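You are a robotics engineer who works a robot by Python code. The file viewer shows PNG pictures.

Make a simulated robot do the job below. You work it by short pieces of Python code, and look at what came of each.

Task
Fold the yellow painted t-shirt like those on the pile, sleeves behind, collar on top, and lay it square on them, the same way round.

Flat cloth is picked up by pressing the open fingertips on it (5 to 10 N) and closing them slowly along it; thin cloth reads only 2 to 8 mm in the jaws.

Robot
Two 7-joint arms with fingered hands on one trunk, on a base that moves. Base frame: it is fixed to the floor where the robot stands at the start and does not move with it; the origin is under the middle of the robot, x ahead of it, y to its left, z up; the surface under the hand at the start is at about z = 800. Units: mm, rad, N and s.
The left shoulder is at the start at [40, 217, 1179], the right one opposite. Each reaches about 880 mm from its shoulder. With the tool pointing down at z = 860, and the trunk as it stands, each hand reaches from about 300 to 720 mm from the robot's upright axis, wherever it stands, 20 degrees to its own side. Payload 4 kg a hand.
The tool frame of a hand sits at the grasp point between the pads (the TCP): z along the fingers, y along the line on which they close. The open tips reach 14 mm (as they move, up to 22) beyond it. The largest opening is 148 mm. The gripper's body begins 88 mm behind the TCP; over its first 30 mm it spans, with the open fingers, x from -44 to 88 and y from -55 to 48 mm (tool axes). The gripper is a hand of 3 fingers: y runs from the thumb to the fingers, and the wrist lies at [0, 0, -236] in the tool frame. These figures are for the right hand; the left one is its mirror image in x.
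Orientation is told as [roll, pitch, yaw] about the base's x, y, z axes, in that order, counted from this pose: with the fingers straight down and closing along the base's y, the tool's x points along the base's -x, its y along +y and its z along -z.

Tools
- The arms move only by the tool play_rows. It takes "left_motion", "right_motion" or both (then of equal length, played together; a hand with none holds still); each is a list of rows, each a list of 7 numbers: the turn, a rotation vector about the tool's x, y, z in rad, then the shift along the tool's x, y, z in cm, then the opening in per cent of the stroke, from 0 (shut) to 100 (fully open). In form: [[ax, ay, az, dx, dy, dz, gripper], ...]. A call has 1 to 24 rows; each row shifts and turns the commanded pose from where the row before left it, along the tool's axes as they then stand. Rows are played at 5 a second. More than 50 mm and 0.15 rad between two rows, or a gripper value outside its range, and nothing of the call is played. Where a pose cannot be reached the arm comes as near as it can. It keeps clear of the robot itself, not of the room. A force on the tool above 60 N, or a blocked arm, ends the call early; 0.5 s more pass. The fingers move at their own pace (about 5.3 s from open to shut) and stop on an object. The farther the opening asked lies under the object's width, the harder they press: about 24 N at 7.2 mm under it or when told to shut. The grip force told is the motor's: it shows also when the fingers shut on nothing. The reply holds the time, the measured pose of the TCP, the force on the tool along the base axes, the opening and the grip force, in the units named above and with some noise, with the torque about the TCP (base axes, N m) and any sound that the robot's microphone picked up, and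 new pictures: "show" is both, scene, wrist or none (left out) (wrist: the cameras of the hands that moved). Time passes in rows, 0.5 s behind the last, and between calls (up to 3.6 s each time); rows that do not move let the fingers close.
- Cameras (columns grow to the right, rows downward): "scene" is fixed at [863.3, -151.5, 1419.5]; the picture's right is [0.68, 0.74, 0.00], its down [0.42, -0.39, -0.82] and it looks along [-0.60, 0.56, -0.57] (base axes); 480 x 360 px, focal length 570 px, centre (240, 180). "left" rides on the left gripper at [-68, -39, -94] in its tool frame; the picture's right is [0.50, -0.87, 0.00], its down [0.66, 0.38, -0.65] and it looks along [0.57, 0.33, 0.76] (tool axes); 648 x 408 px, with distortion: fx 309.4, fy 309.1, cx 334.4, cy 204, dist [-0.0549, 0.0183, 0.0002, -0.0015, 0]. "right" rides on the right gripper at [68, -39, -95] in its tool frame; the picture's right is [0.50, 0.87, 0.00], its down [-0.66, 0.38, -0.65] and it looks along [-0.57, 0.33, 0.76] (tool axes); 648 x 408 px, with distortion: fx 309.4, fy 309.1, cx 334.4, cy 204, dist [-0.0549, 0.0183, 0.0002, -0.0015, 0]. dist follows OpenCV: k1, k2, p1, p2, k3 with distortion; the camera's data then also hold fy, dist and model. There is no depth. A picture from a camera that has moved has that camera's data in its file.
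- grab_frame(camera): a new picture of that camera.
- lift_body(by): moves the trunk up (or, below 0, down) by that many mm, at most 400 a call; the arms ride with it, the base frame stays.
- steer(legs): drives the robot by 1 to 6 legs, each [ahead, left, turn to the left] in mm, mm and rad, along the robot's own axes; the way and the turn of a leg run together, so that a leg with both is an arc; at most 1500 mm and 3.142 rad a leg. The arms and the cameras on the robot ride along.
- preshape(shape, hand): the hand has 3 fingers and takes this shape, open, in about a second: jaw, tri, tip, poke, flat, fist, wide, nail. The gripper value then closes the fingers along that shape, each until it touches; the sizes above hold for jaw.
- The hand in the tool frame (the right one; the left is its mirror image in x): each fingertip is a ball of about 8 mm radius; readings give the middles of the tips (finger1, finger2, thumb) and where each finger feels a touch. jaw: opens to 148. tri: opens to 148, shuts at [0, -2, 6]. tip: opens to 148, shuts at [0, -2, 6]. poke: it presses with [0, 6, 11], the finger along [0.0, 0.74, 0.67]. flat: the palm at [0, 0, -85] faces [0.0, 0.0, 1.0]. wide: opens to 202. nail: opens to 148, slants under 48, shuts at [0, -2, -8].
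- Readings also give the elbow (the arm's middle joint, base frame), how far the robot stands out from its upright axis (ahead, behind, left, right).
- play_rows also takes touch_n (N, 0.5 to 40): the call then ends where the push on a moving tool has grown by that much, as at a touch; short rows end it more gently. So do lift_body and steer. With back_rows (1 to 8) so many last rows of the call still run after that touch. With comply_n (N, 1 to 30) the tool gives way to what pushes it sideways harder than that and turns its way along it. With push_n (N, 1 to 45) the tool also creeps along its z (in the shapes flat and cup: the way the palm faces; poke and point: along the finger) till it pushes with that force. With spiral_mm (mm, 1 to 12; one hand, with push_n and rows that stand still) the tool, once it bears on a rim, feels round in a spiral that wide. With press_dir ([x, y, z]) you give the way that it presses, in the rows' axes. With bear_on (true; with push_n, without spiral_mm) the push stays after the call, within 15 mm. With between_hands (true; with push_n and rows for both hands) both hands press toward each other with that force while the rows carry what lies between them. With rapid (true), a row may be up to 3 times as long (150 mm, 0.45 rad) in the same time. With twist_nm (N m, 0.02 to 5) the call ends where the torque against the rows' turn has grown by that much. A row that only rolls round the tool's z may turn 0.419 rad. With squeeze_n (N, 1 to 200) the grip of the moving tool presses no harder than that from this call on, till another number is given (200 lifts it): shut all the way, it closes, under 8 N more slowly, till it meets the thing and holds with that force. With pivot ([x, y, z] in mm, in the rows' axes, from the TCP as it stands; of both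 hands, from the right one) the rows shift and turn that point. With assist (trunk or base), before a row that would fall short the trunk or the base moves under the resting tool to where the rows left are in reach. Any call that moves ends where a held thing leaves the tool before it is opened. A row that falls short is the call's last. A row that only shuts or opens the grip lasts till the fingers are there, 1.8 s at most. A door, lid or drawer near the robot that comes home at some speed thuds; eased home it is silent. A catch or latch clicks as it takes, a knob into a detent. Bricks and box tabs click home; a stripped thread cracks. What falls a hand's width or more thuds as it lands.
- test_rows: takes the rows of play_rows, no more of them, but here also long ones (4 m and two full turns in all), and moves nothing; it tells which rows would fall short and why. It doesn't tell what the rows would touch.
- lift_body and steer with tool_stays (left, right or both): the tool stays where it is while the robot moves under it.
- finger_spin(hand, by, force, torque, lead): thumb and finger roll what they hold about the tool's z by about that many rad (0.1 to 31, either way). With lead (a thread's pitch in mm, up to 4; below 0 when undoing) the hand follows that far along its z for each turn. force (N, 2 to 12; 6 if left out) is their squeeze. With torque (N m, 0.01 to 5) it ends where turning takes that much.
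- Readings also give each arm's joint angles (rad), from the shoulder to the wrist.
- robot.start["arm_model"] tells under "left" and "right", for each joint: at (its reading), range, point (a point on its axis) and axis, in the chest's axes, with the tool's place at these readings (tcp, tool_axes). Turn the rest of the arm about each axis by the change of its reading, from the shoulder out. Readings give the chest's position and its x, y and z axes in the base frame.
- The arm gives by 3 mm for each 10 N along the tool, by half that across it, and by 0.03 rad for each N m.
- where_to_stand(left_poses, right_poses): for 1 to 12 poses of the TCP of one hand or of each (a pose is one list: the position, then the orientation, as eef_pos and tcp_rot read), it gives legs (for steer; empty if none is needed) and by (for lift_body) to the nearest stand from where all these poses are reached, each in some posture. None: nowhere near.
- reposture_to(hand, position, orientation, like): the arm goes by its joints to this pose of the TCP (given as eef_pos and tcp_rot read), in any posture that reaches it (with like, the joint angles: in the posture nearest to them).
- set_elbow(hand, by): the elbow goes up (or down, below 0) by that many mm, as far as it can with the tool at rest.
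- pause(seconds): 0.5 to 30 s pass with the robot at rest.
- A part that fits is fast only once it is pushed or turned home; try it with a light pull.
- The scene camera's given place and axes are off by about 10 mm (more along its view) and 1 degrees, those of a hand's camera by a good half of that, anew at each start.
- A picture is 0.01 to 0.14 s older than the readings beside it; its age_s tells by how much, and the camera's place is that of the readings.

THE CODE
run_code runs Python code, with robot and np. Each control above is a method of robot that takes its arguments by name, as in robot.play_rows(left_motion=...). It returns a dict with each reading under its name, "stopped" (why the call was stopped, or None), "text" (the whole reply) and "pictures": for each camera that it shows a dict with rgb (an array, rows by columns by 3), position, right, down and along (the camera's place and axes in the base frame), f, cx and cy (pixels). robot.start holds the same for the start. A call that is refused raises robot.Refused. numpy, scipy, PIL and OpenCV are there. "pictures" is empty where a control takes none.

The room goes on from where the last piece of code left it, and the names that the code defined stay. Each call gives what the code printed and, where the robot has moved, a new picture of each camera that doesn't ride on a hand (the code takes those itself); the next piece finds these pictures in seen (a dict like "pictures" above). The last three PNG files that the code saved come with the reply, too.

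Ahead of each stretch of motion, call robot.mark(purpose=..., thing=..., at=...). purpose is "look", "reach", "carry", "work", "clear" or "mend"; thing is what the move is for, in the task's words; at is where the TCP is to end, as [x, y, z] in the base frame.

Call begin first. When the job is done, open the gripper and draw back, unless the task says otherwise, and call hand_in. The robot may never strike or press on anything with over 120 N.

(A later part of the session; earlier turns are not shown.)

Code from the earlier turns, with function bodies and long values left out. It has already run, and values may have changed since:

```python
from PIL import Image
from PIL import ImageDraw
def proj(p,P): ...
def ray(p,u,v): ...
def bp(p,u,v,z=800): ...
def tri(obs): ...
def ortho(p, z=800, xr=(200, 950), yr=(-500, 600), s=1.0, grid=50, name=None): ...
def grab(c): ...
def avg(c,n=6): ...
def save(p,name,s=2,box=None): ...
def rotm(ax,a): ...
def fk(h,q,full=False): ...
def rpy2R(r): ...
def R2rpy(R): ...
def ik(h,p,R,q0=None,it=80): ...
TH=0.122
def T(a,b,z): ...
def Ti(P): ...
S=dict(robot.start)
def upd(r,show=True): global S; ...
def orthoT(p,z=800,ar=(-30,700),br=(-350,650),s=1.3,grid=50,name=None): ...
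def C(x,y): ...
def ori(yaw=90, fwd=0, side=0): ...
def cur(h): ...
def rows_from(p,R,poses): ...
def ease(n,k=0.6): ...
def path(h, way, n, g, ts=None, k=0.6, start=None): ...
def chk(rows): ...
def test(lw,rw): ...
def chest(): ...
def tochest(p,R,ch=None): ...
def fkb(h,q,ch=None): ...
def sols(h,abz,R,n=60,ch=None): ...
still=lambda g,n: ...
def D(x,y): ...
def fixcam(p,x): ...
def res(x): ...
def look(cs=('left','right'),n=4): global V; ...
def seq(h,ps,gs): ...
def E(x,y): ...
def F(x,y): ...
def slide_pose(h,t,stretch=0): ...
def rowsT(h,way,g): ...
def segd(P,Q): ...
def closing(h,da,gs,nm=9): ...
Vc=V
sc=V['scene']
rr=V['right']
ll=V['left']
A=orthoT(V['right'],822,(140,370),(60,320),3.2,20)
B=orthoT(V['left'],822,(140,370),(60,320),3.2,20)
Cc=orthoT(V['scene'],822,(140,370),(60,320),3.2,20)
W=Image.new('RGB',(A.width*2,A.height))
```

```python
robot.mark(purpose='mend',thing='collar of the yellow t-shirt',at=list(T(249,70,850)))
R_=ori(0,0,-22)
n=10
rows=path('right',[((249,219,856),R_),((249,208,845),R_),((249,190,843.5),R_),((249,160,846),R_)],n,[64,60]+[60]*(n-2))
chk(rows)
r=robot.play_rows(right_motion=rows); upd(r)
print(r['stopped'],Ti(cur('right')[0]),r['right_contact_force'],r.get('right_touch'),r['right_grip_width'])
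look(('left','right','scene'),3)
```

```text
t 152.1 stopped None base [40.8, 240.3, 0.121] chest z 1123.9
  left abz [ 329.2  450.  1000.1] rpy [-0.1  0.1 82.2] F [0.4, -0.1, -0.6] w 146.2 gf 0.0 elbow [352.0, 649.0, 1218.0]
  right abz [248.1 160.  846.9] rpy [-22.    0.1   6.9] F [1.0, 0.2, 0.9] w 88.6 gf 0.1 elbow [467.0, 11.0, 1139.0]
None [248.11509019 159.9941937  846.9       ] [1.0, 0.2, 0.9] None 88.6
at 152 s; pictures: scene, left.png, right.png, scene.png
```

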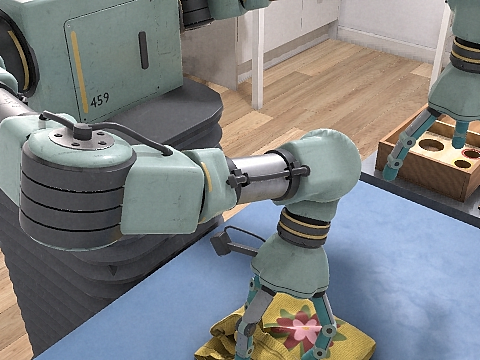

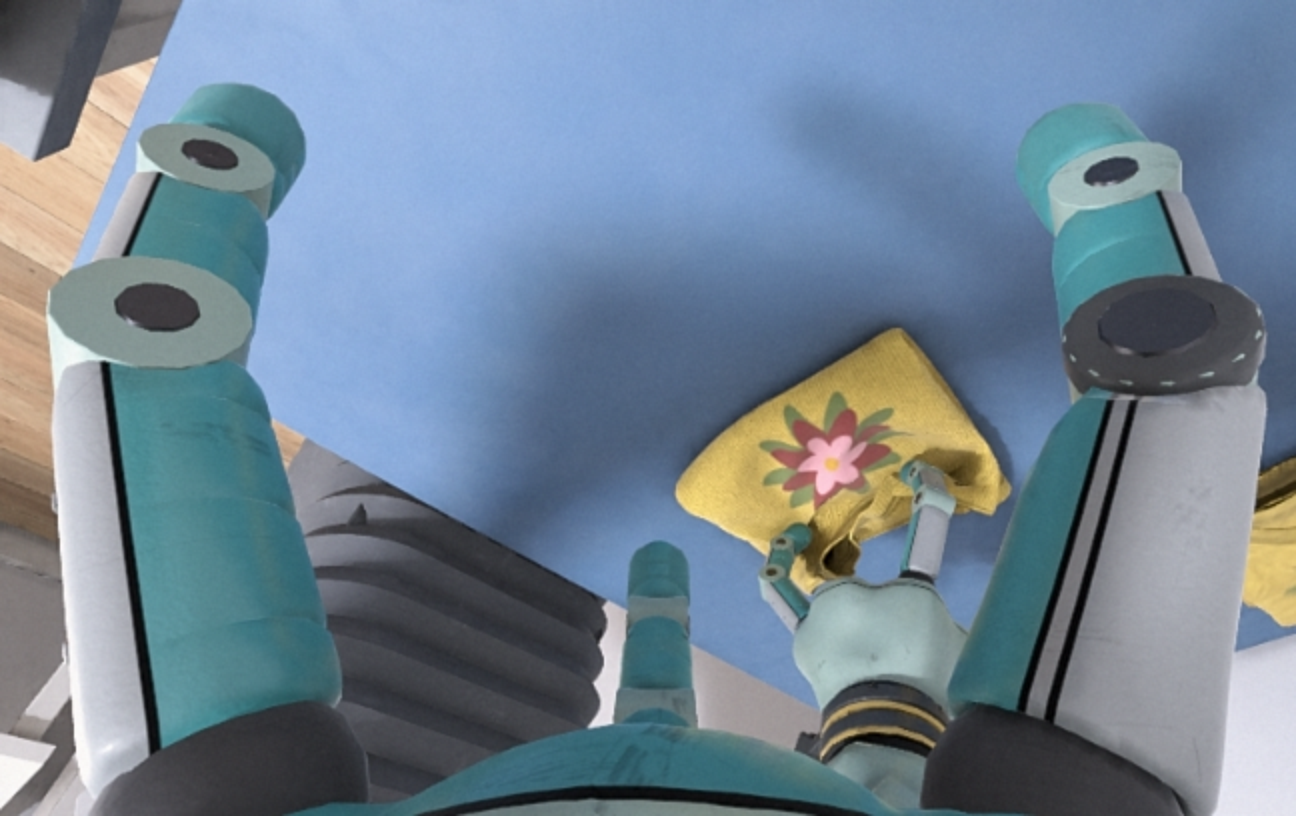

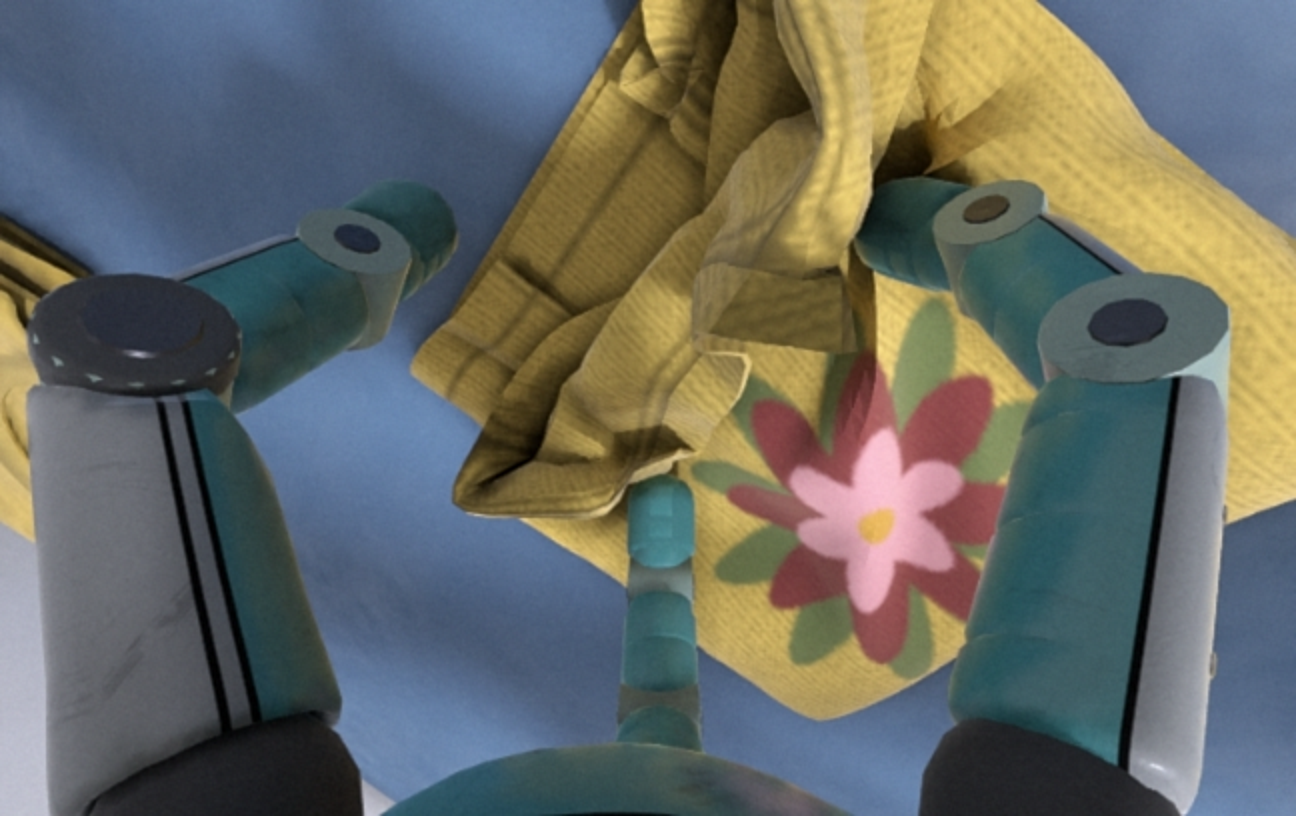

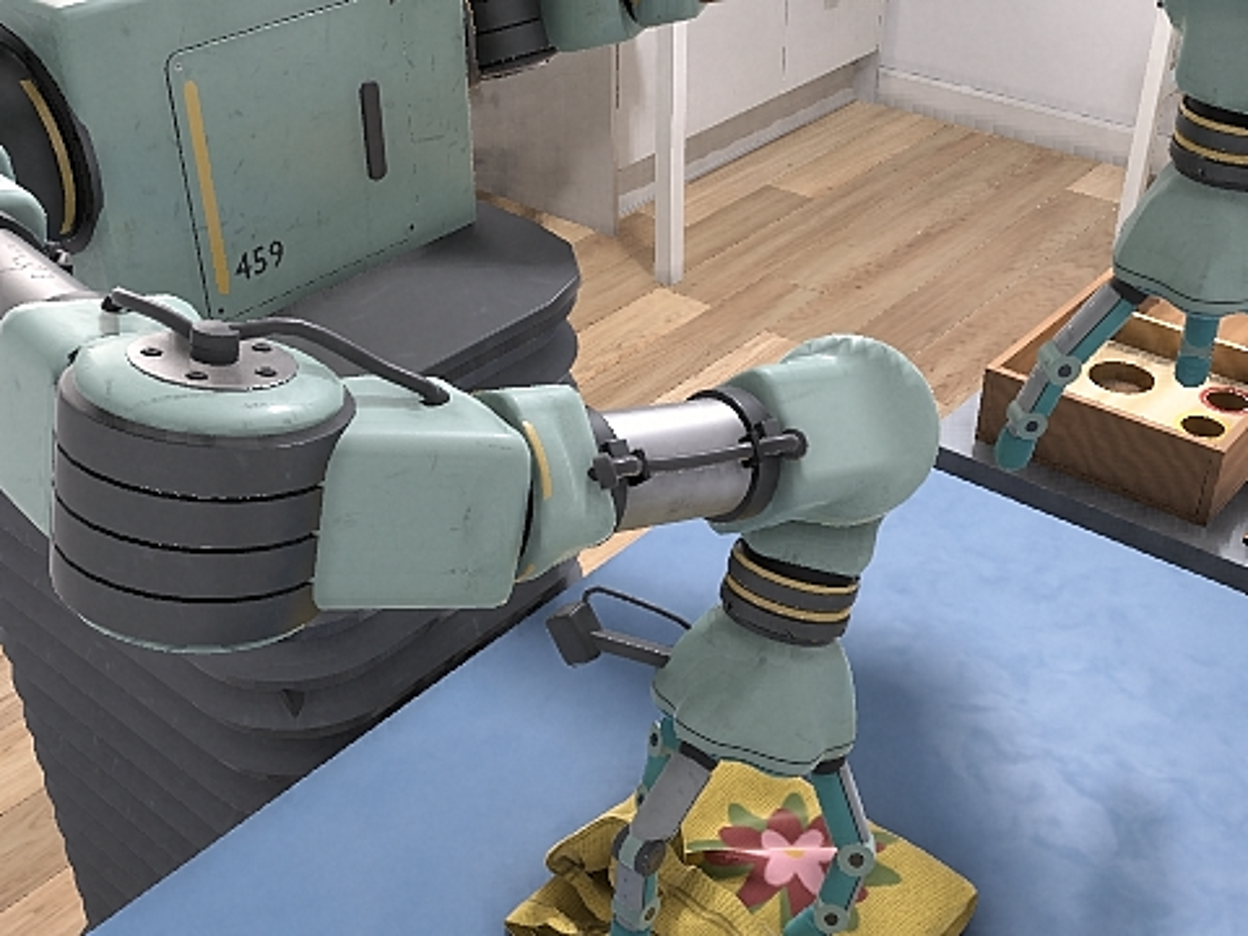

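```python
n=10
rows=path('right',[((249,145,858),R_),((249,120,864),R_),((249,95,858),R_),((249,72,850),R_)],n,60)
chk(rows)
r=robot.play_rows(right_motion=rows); upd(r)
look(('left','right','scene'),3)
```

```text
t 154.7 stopped None base [40.8, 240.3, 0.121] chest z 1123.9
  left abz [ 329.3  449.7 1000.2] rpy [-0.1  0.1 82.2] F [0.3, -0.2, -0.8] w 146.2 gf 0.0 elbow [352.0, 649.0, 1218.0]
  right abz [248.5  71.2 849.5] rpy [-22.    0.1   6.9] F [1.5, 0.1, 1.1] w 88.6 gf 0.1 elbow [453.0, -68.0, 1148.0]
at 155 s; pictures: scene, left.png, right.png, scene.png
```

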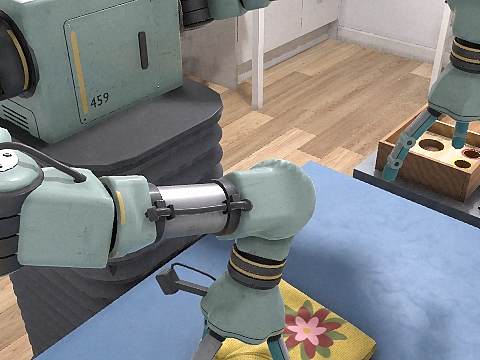

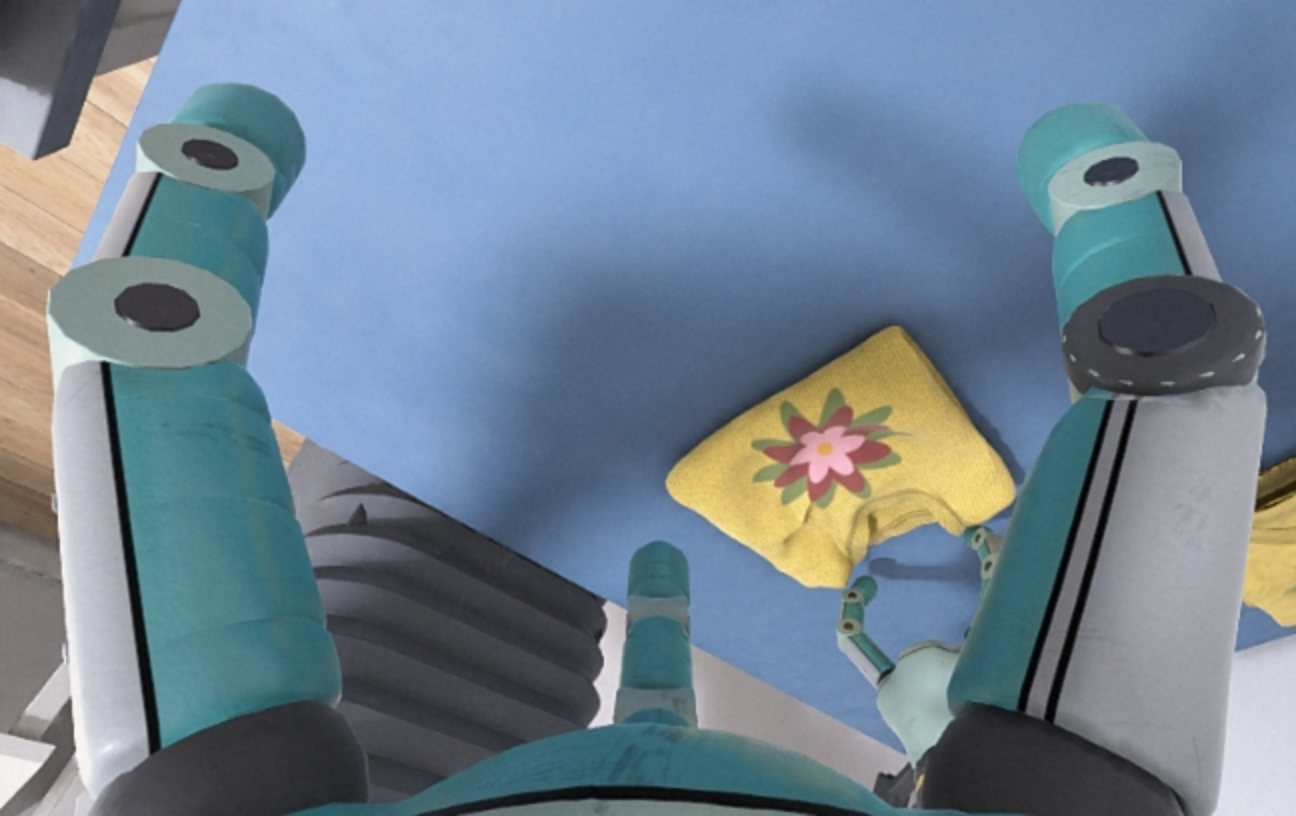

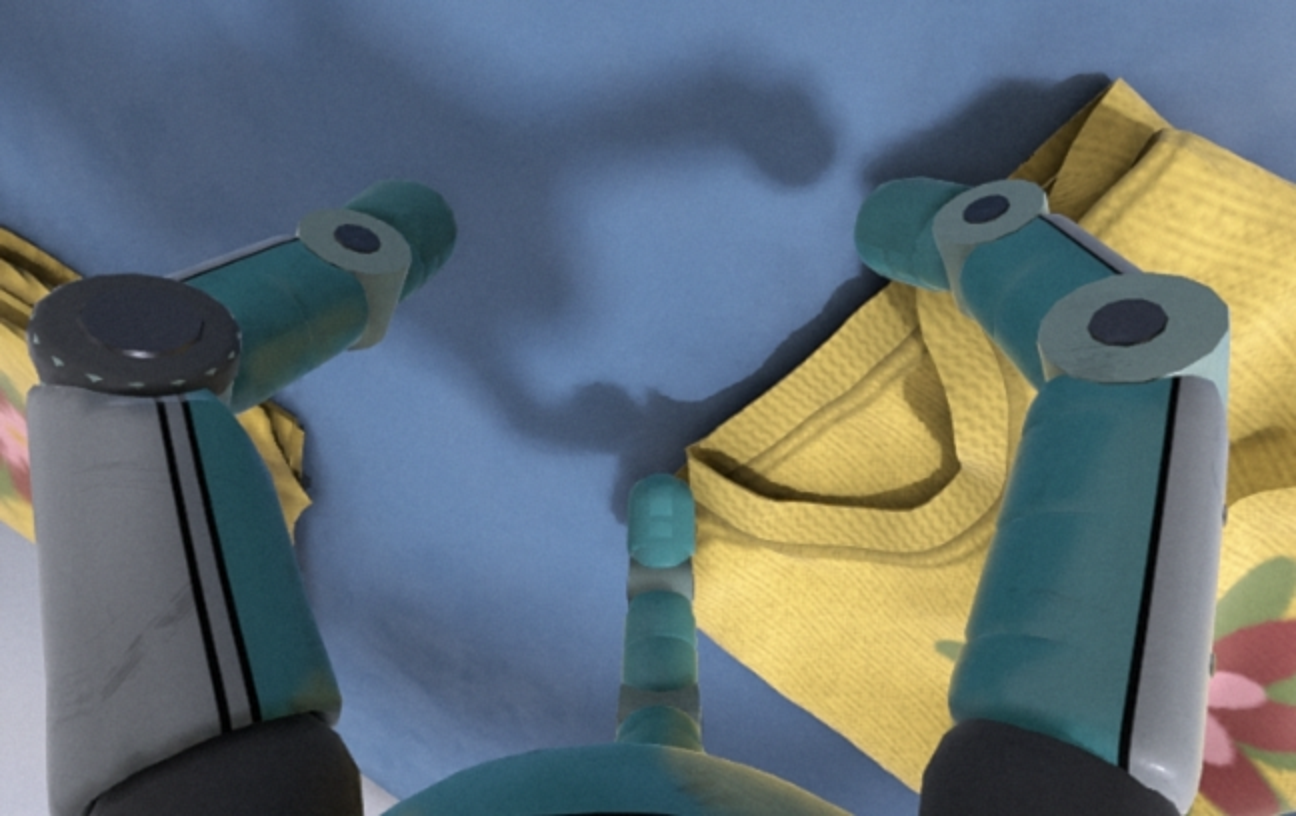

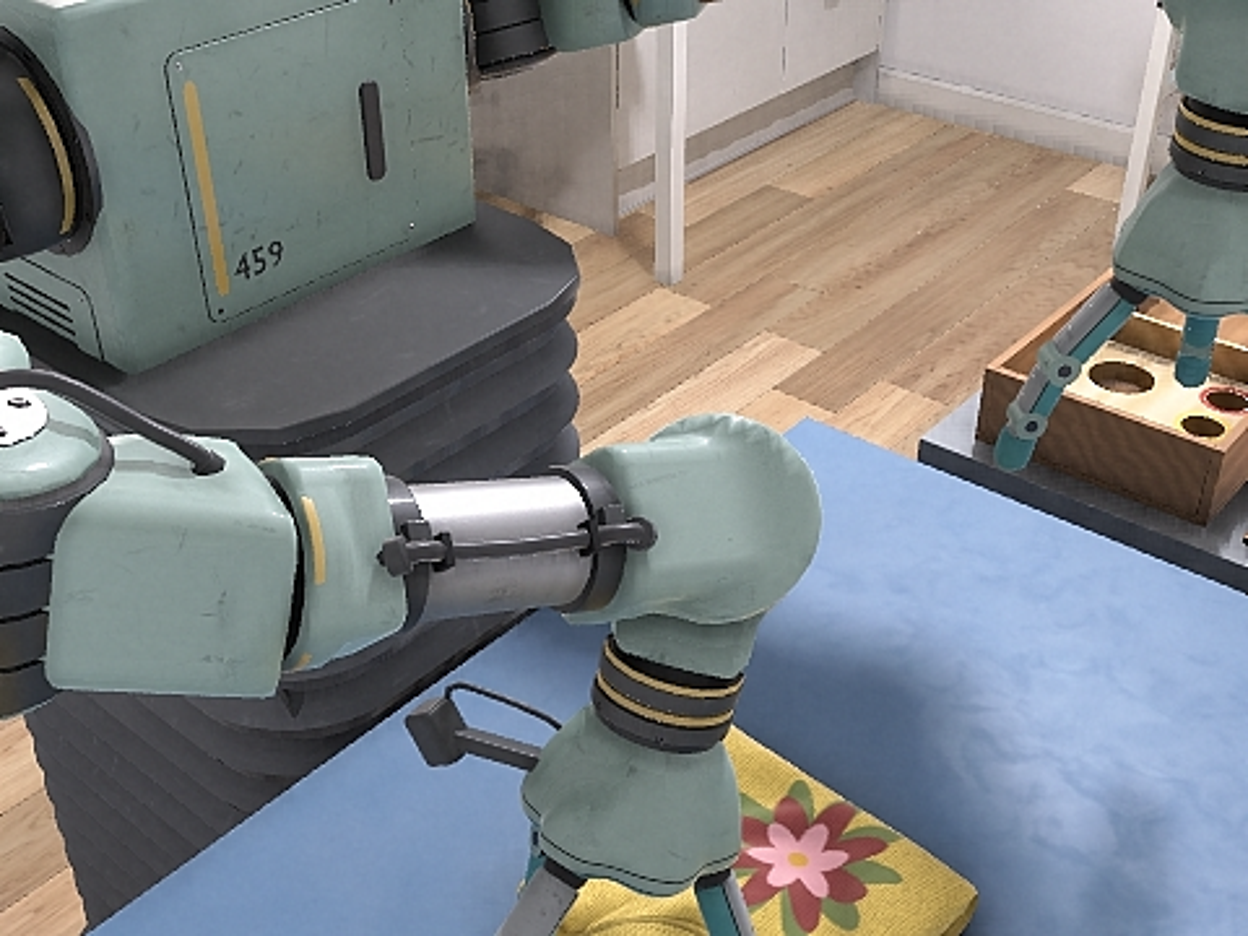

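```python
look((),8)
A=orthoT(V['right'],822,(140,370),(60,320),3.2,20)
B=orthoT(V['left'],822,(140,370),(60,320),3.2,20)
W=Image.new('RGB',(A.width*2,A.height)); W.paste(A,(0,0)); W.paste(B,(A.width,0)); W.save('o.png')
im=Image.fromarray(V['left']['rgb']).crop((320,150,530,310)).resize((1260,960),Image.BICUBIC); im.save('o2.png')
```

```text
at 155 s; pictures: o.png, o2.png
```

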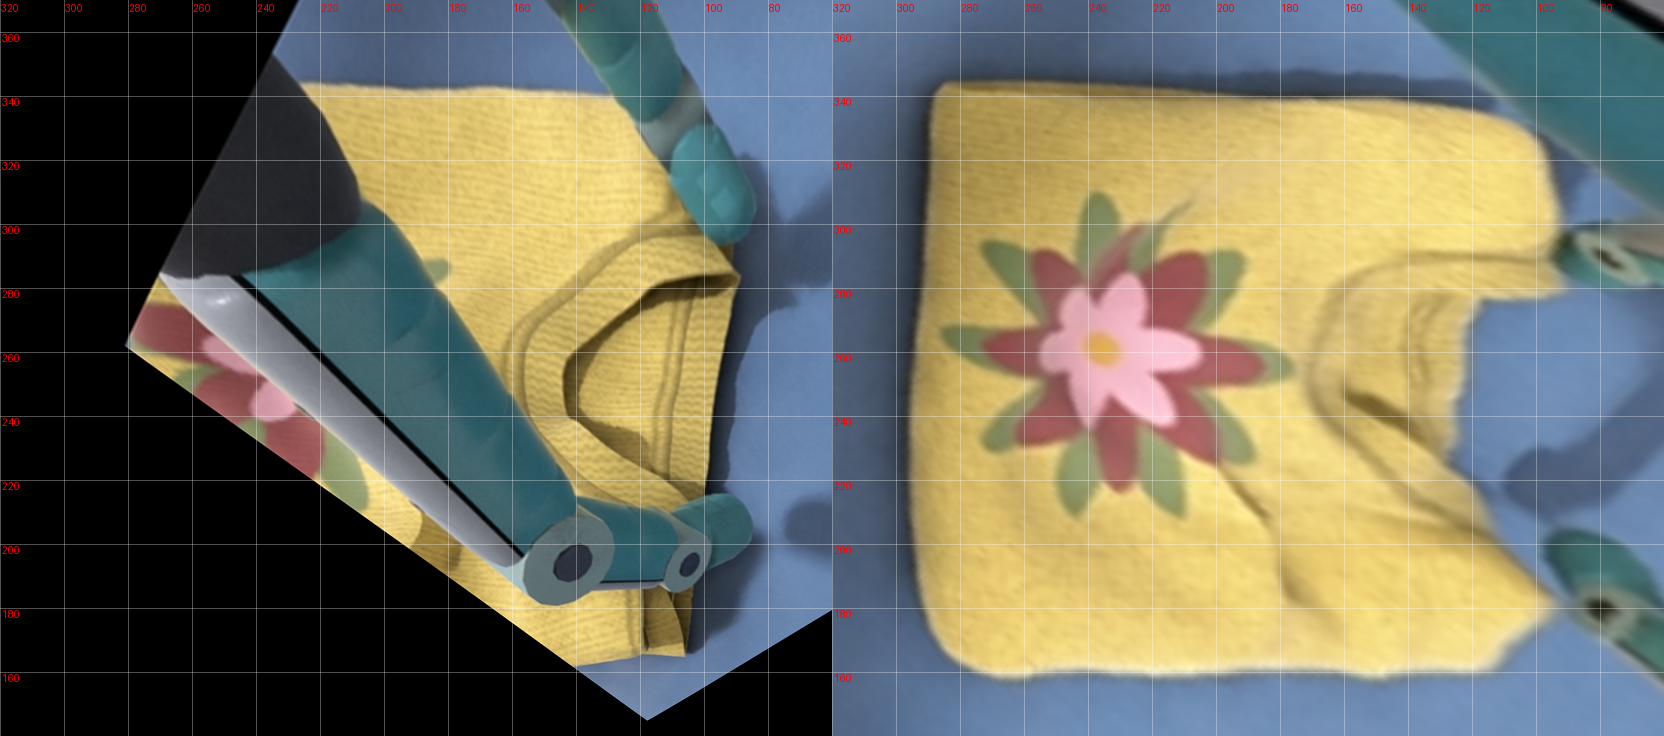

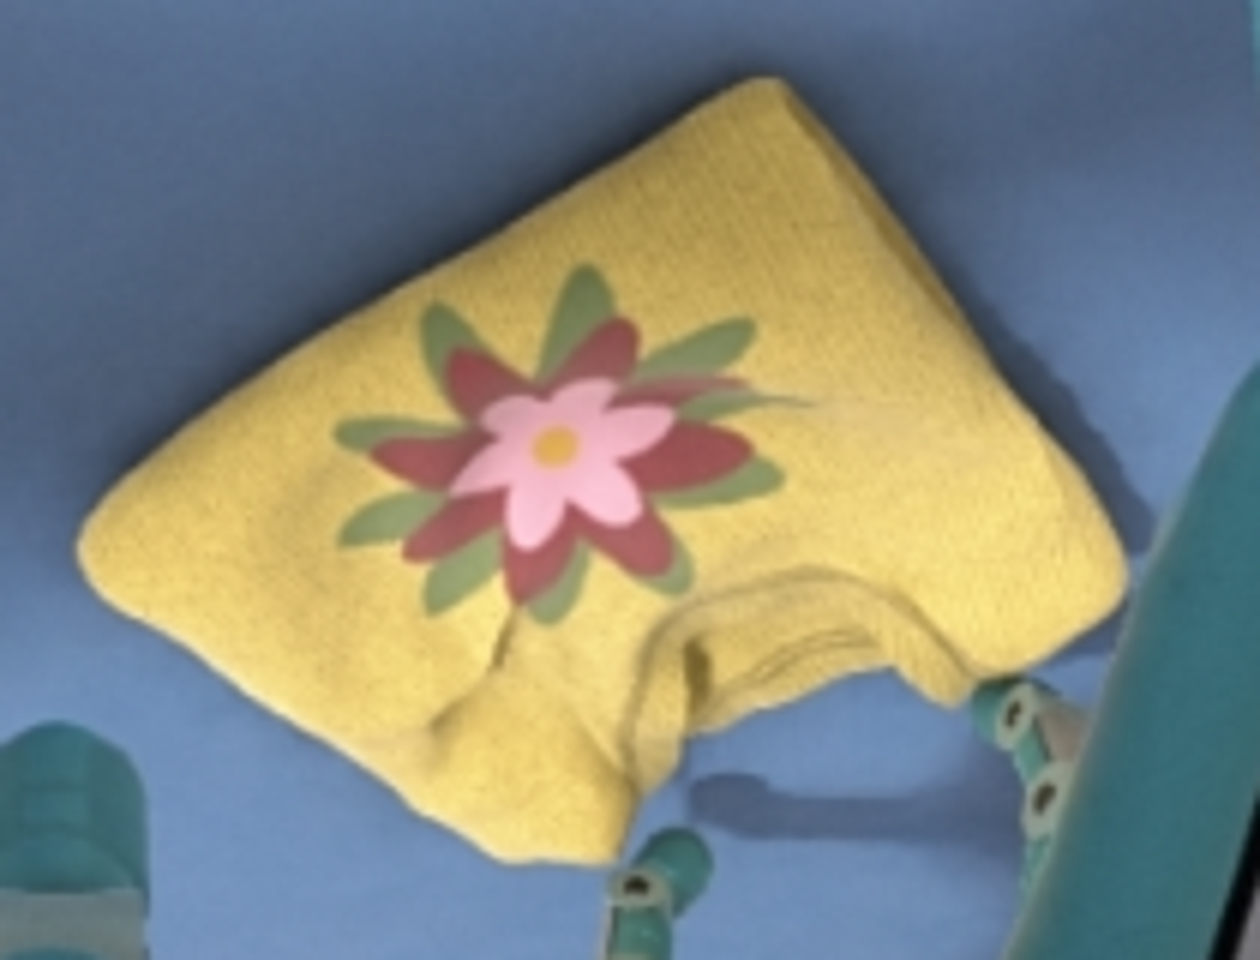

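```python
robot.mark(purpose='reach',thing='folded yellow t-shirt',at=list(T(250,220,868)))
n=12
rr=path('right',[((249,78,880),ori(0,0,-16)),((250,150,892),ori(0,0,-7)),((250,220,872),ori(0))],n,list(np.minimum(100,np.linspace(66,112,n))))
ll=path('left',[((165,460,1000),ori(138))],n,100)
chk(rr);chk(ll)
t=robot.test_rows(right_motion=rr,left_motion=ll); print(t['text'][:400])
```

```text
every row is in reach
left fingertips at the last pose, as now bent (base frame): [[339.0, 485.0, 993.0], [455.0, 403.0, 993.0], [467.0, 545.0, 995.0]]
right fingertips at the last pose, as now bent (base frame): [[486.0, 270.0, 866.0], [575.0, 281.0, 866.0], [540.0, 197.0, 866.0]]
at 155 s; pictures: scene
```

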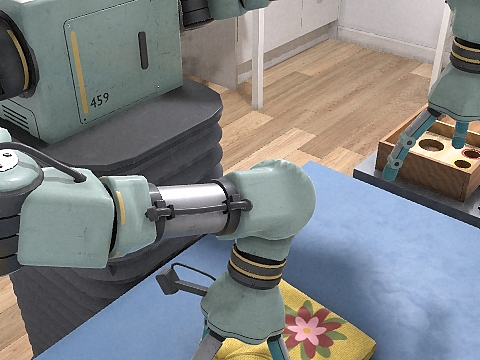

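```python
r=robot.play_rows(right_motion=rr,left_motion=ll); upd(r)
print(S['stands out'], S["right joints allow a turn about the tool's z of"], S["left joints allow a turn about the tool's z of"])
look(('left','right','scene'),4)
```

```text
t 157.7 stopped None base [40.8, 240.3, 0.121] chest z 1123.1
  left abz [ 165.7  460.9 1000.1] rpy [ -0.2   0.2 144.8] F [0.5, -0.1, -1.2] w 146.2 gf 0.0 elbow [299.0, 725.0, 1183.0]
  right abz [250.9 220.8 872.1] rpy [ 0.1 -0.1  6.8] F [0.5, -0.4, 0.7] w 148.0 gf 0.0 elbow [463.0, -23.0, 1116.0]
[580.0, 280.0, 520.0, 380.0] [1.047, -5.411] [4.538, -1.92]
at 158 s; pictures: scene, left.png, right.png, scene.png
```

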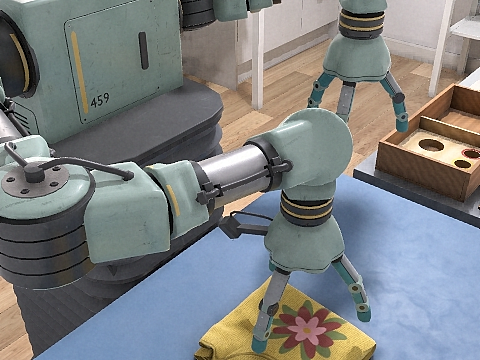

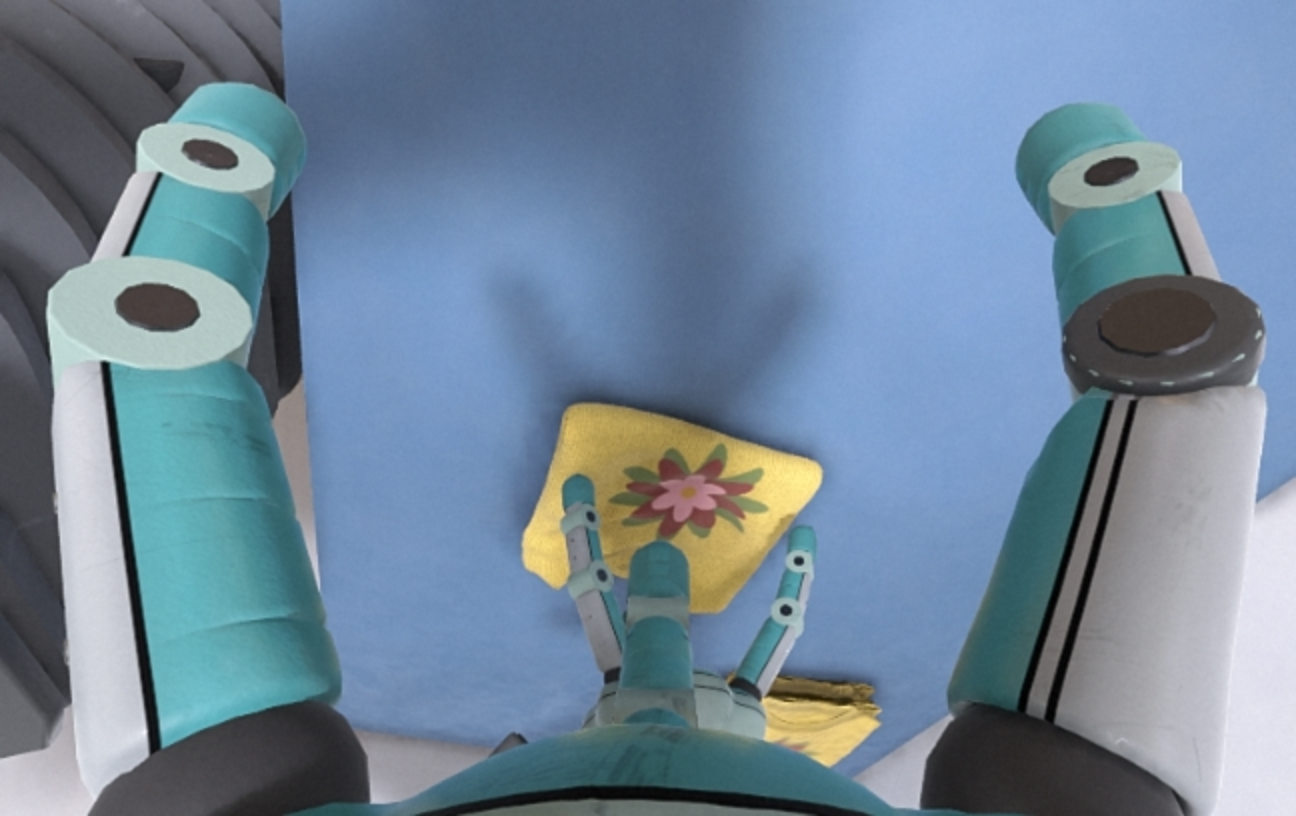

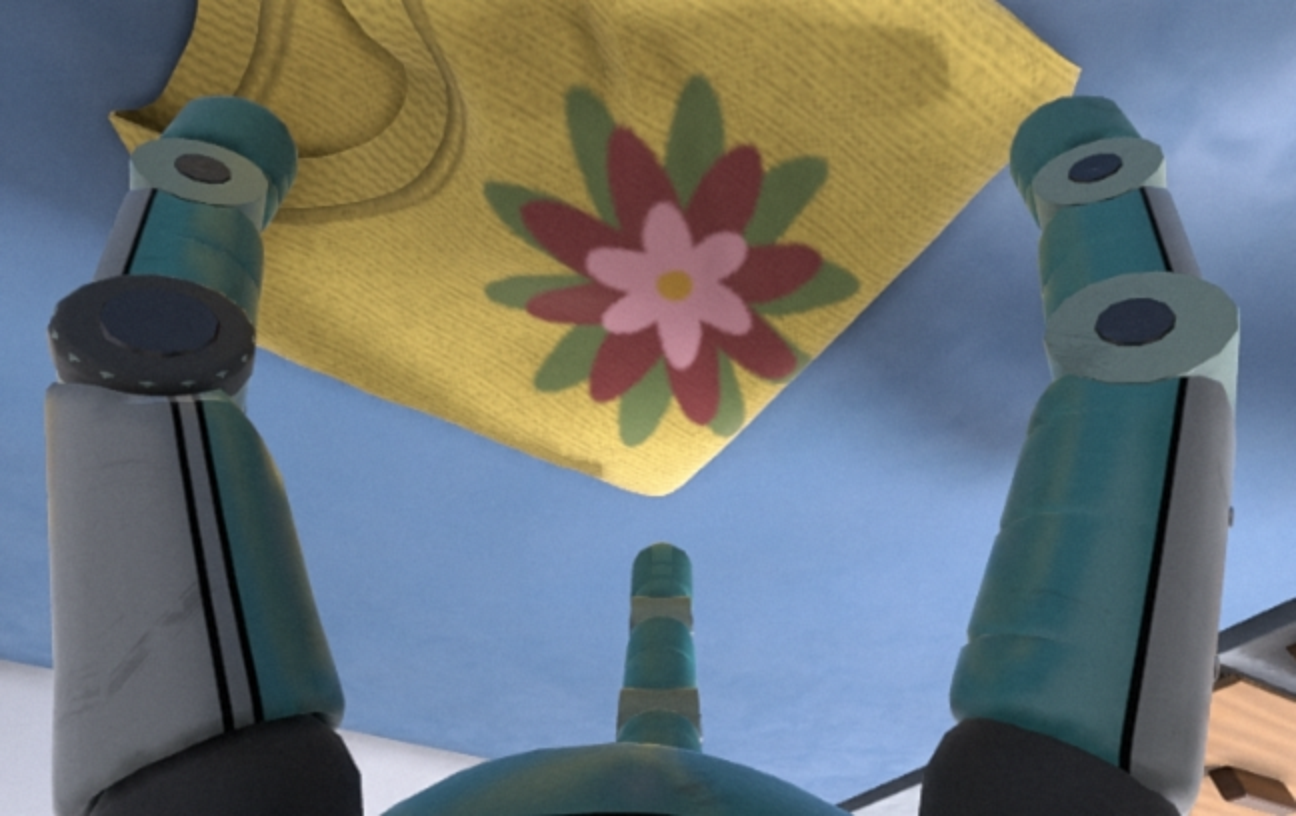

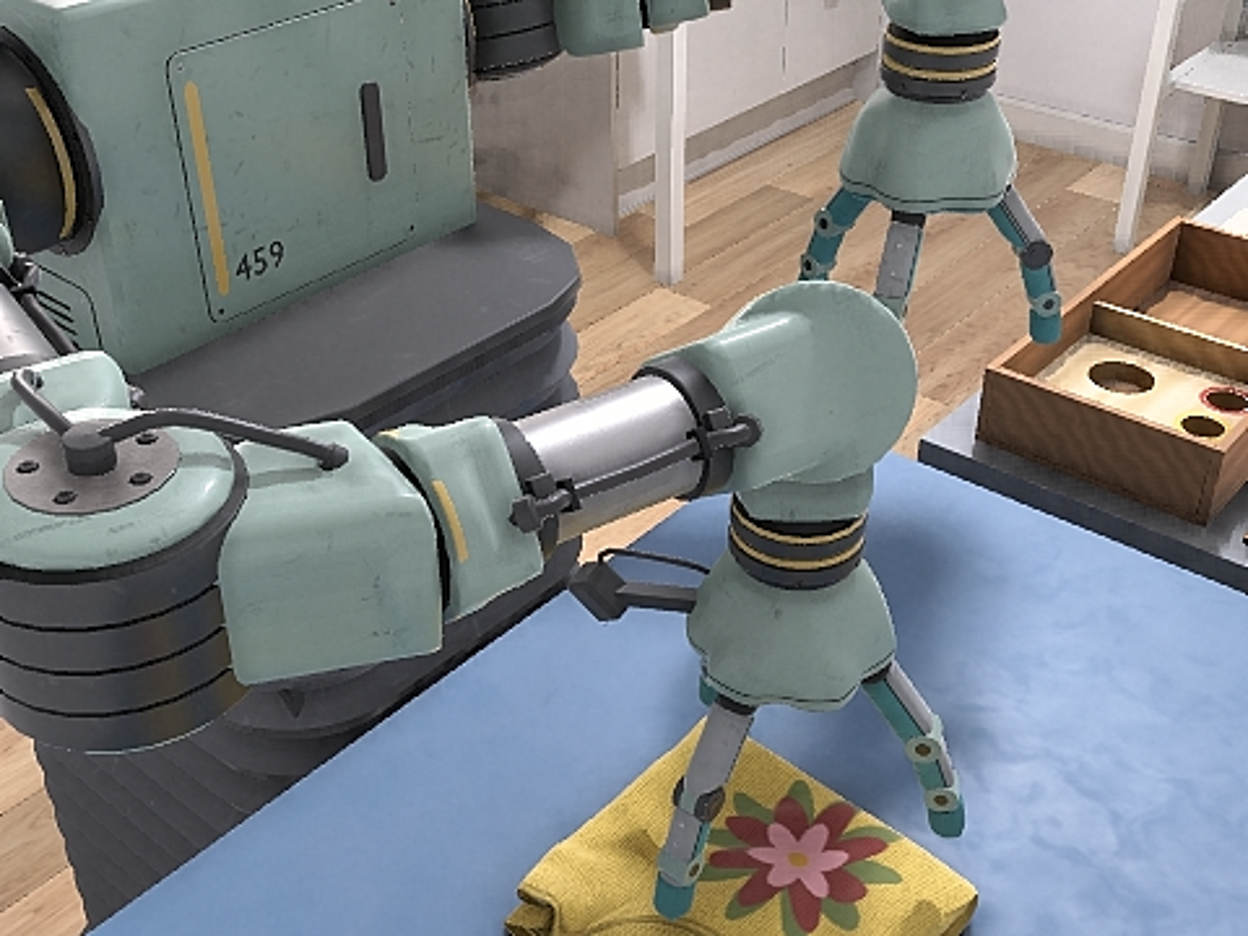

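```python
pts=[(128,388),(208,431),(322,427),(546,333),(578,277),(545,228),(476,205)]
x,y,th=S['robot x, y, heading']
for z in [860,900,940,980]:
    out=[]
    for u,v in pts:
        P=bp(V['scene'],*D(u,v),z) if callable(D) else None
        d=P[:2]-[x,y]; out.append(np.round([d@[np.cos(th),np.sin(th)],d@[-np.sin(th),np.cos(th)]]).tolist())
    print(z,out)
print(Ti(np.array([x,y,0])))
```

```text
860 [[-115.0, -22.0], [-21.0, -20.0], [37.0, 35.0], [65.0, 236.0], [20.0, 324.0], [-66.0, 376.0], [-148.0, 372.0]]
900 [[-51.0, -56.0], [36.0, -54.0], [89.0, -3.0], [116.0, 184.0], [74.0, 265.0], [-6.0, 314.0], [-83.0, 310.0]]
940 [[12.0, -90.0], [92.0, -88.0], [142.0, -41.0], [166.0, 132.0], [128.0, 207.0], [53.0, 252.0], [-17.0, 248.0]]
980 [[75.0, -124.0], [149.0, -122.0], [194.0, -79.0], [217.0, 79.0], [181.0, 148.0], [113.0, 190.0], [48.0, 186.0]]
[-239.9403023   271.51828913    0.        ]
at 158 s; pictures: none, as the robot has not moved
```

```python
robot.mark(purpose='reach',thing='folded yellow t-shirt and the pile',at=list(cur('right')[0]))
th=np.radians(50); d=np.array([-24.,-104.])
c,s_=np.cos(-th/2),np.sin(-th/2); v=np.array([c*d[0]-s_*d[1],s_*d[0]+c*d[1]])/np.sinc(th/2/np.pi)
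print(v)
r=robot.steer(legs=[[float(v[0]),float(v[1]),float(th)]],tool_stays='both'); upd(r)
x,y,h_=S['robot x, y, heading']; print(Ti(np.array([x,y,0])),np.degrees(h_-TH))
print(S['stands out'], S["right joints allow a turn about the tool's z of"], np.round(S['right_joint angles'],2), Ti(np.array(S['right_elbow'])))
print(r['text'][:300])
look(('left','right','scene'),4)
```

```text
[-67.83578451 -86.84266163]
t 165.1 stopped None base [20.5, 138.4, 0.974] chest z 1123.3
  left abz [171.7 454.2 999.6] rpy [1.00e-01 0.00e+00 1.44e+02] F [0.0, 0.7, -0.5] w 146.2 gf 0.2 elbow [148.0, 514.0, 1210.0]
  right abz [252.4 212.3 871.4] rpy [0.1 0.  6.2] F [0.0, 0.2, 0.1] w 148.0 gf 0.1 elbow [582.0, -37.0, 1110.1]
[-272.49040077  172.84614976    0.        ] 48.81600414514614
[590.0, 280.0, 280.0, 630.0] [1.047, -5.411] [ 1.44  1.29 -1.46  2.18 -2.23  1.91  2.7 ] [ 263.49034041  -69.58333499 1110.1       ]
time_s: 165.1
left_eef_pos: [427.2, 471.7, 999.6]
left_tcp_rot: [0.002, 0.0, 2.513]
left_contact_force: [0.0, 0.7, -0.5]
left_ft_torque: [-0.12, -0.01, 0.01]
left_grip_width: 146.2
left_finger_force: 0.2
left_shape: jaw
left_fingertips: [[-71.2, 41.5, 5.2], [71.4, 40.8, 5.9], [0.6, -81.7, 4.6]]
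left
at 165 s; pictures: scene, left.png, right.png, scene.png
```

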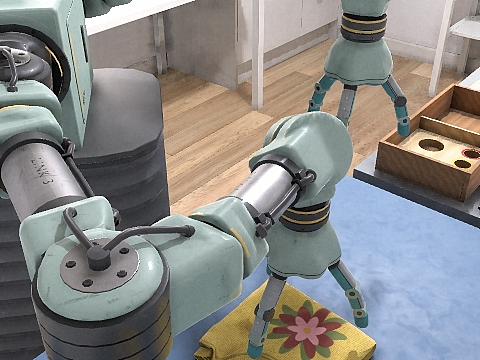

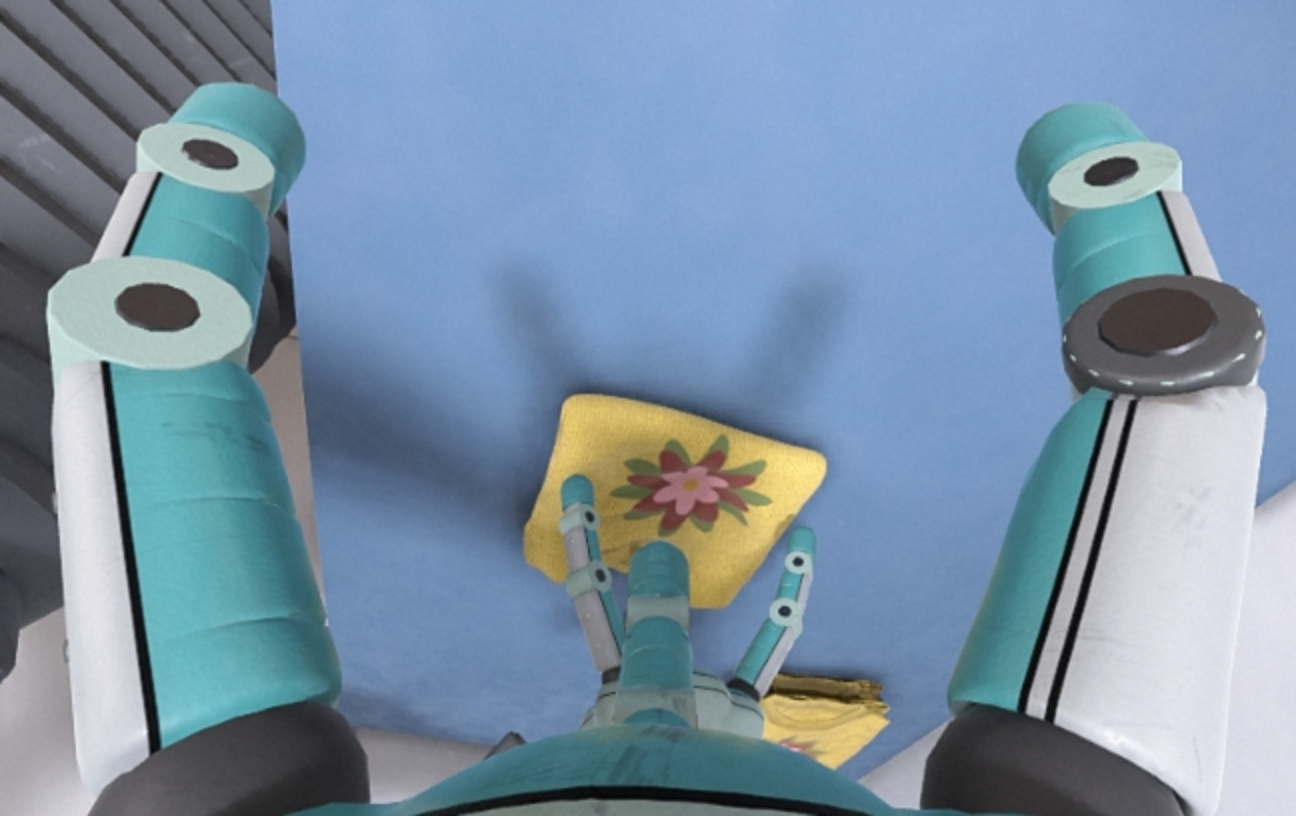

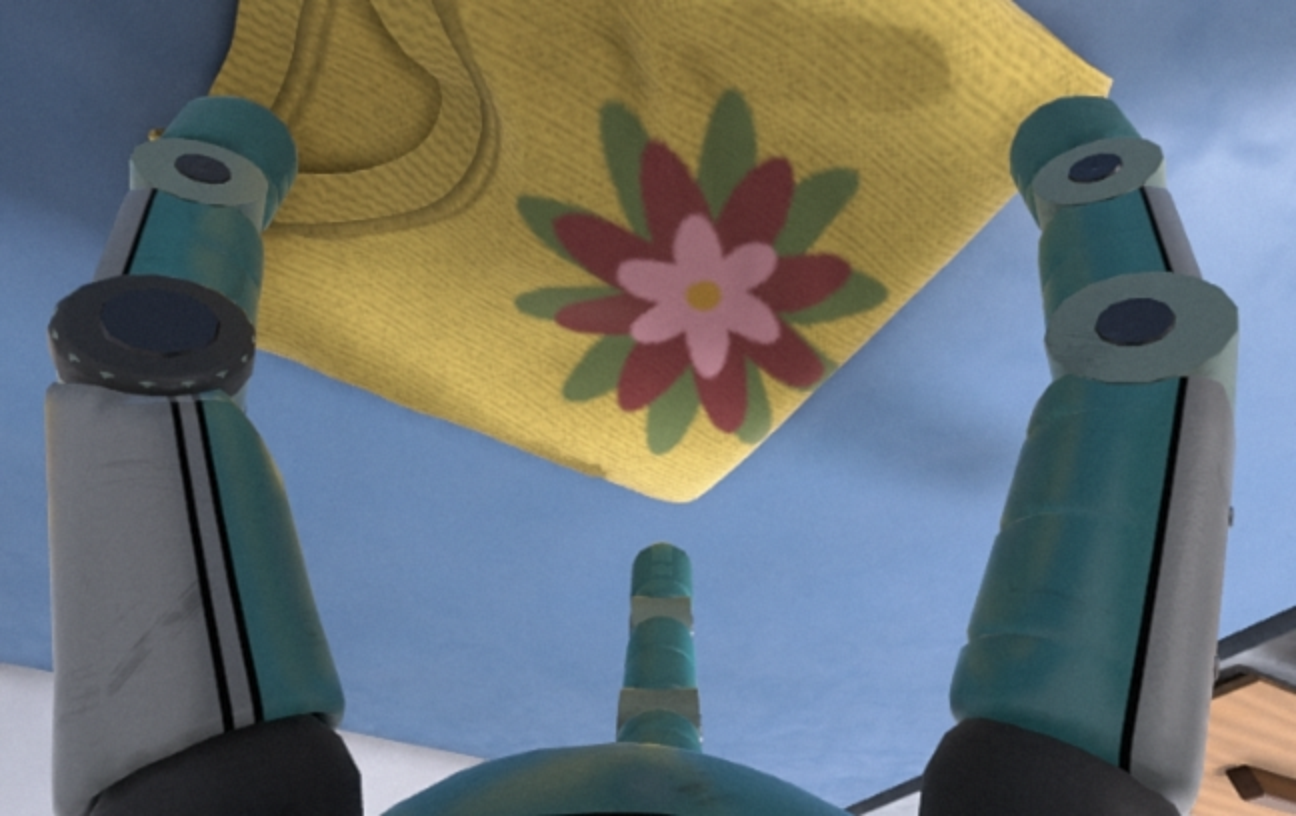

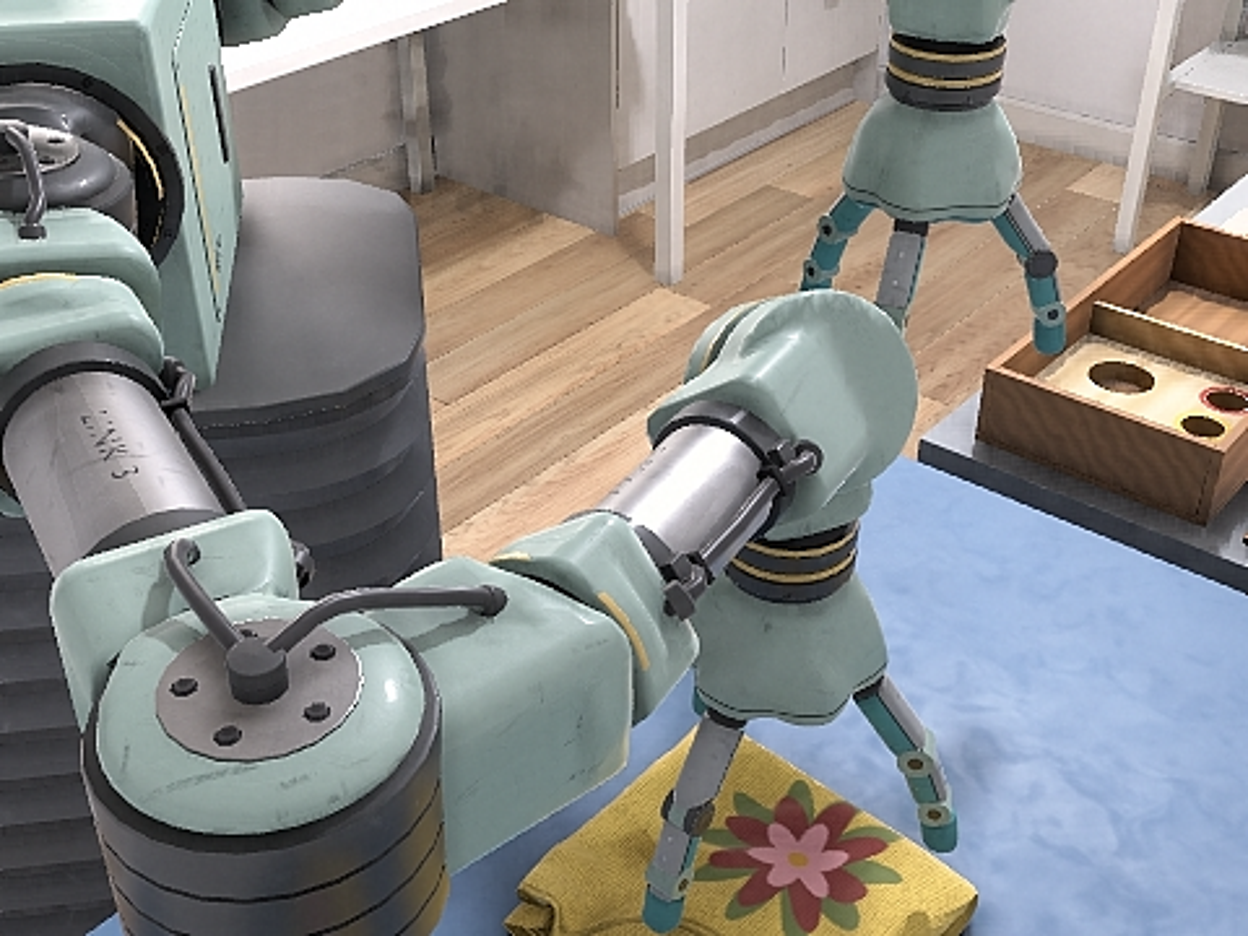

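```python
A=orthoT(V['right'],820,(140,370),(60,320),3.2,20)
d_=ImageDraw.Draw(A)
for (x_,y_) in [(71,41),(-71,41),(0,-82)]:
    P=Ti(T(250,219,820)+ori(0)@np.array([x_,y_,0]))
    u,v=(320-P[1])*3.2,(370-P[0])*3.2; d_.ellipse([u-25,v-25,u+25,v+25],outline=(255,0,0))
B=orthoT(V['left'],820,(140,370),(60,320),3.2,20)
W=Image.new('RGB',(A.width*2,A.height)); W.paste(A,(0,0)); W.paste(B,(A.width,0)); W.save('o.png')
way=[((250,219,826),ori(0)),((290,215,826),ori(45)),((350,200,826),ori(90)),((420,180,826),ori(135)),((461,150,826),ori(188)),((476,60,830),ori(188)),((486,-20,930),ori(188)),((500,-120,900),ori(188)),((512,-217,855),ori(188,9,-3))]
t=robot.test_rows(right_motion=rowsT('right',way,100)); print(t['text'][:700])
```

```text
every row is in reach
right fingertips at the last pose, as now bent (base frame): [[924.0, -174.0, 863.0], [789.0, -211.0, 842.0], [826.0, -74.0, 844.0]]
at 165 s; pictures: scene, o.png
```

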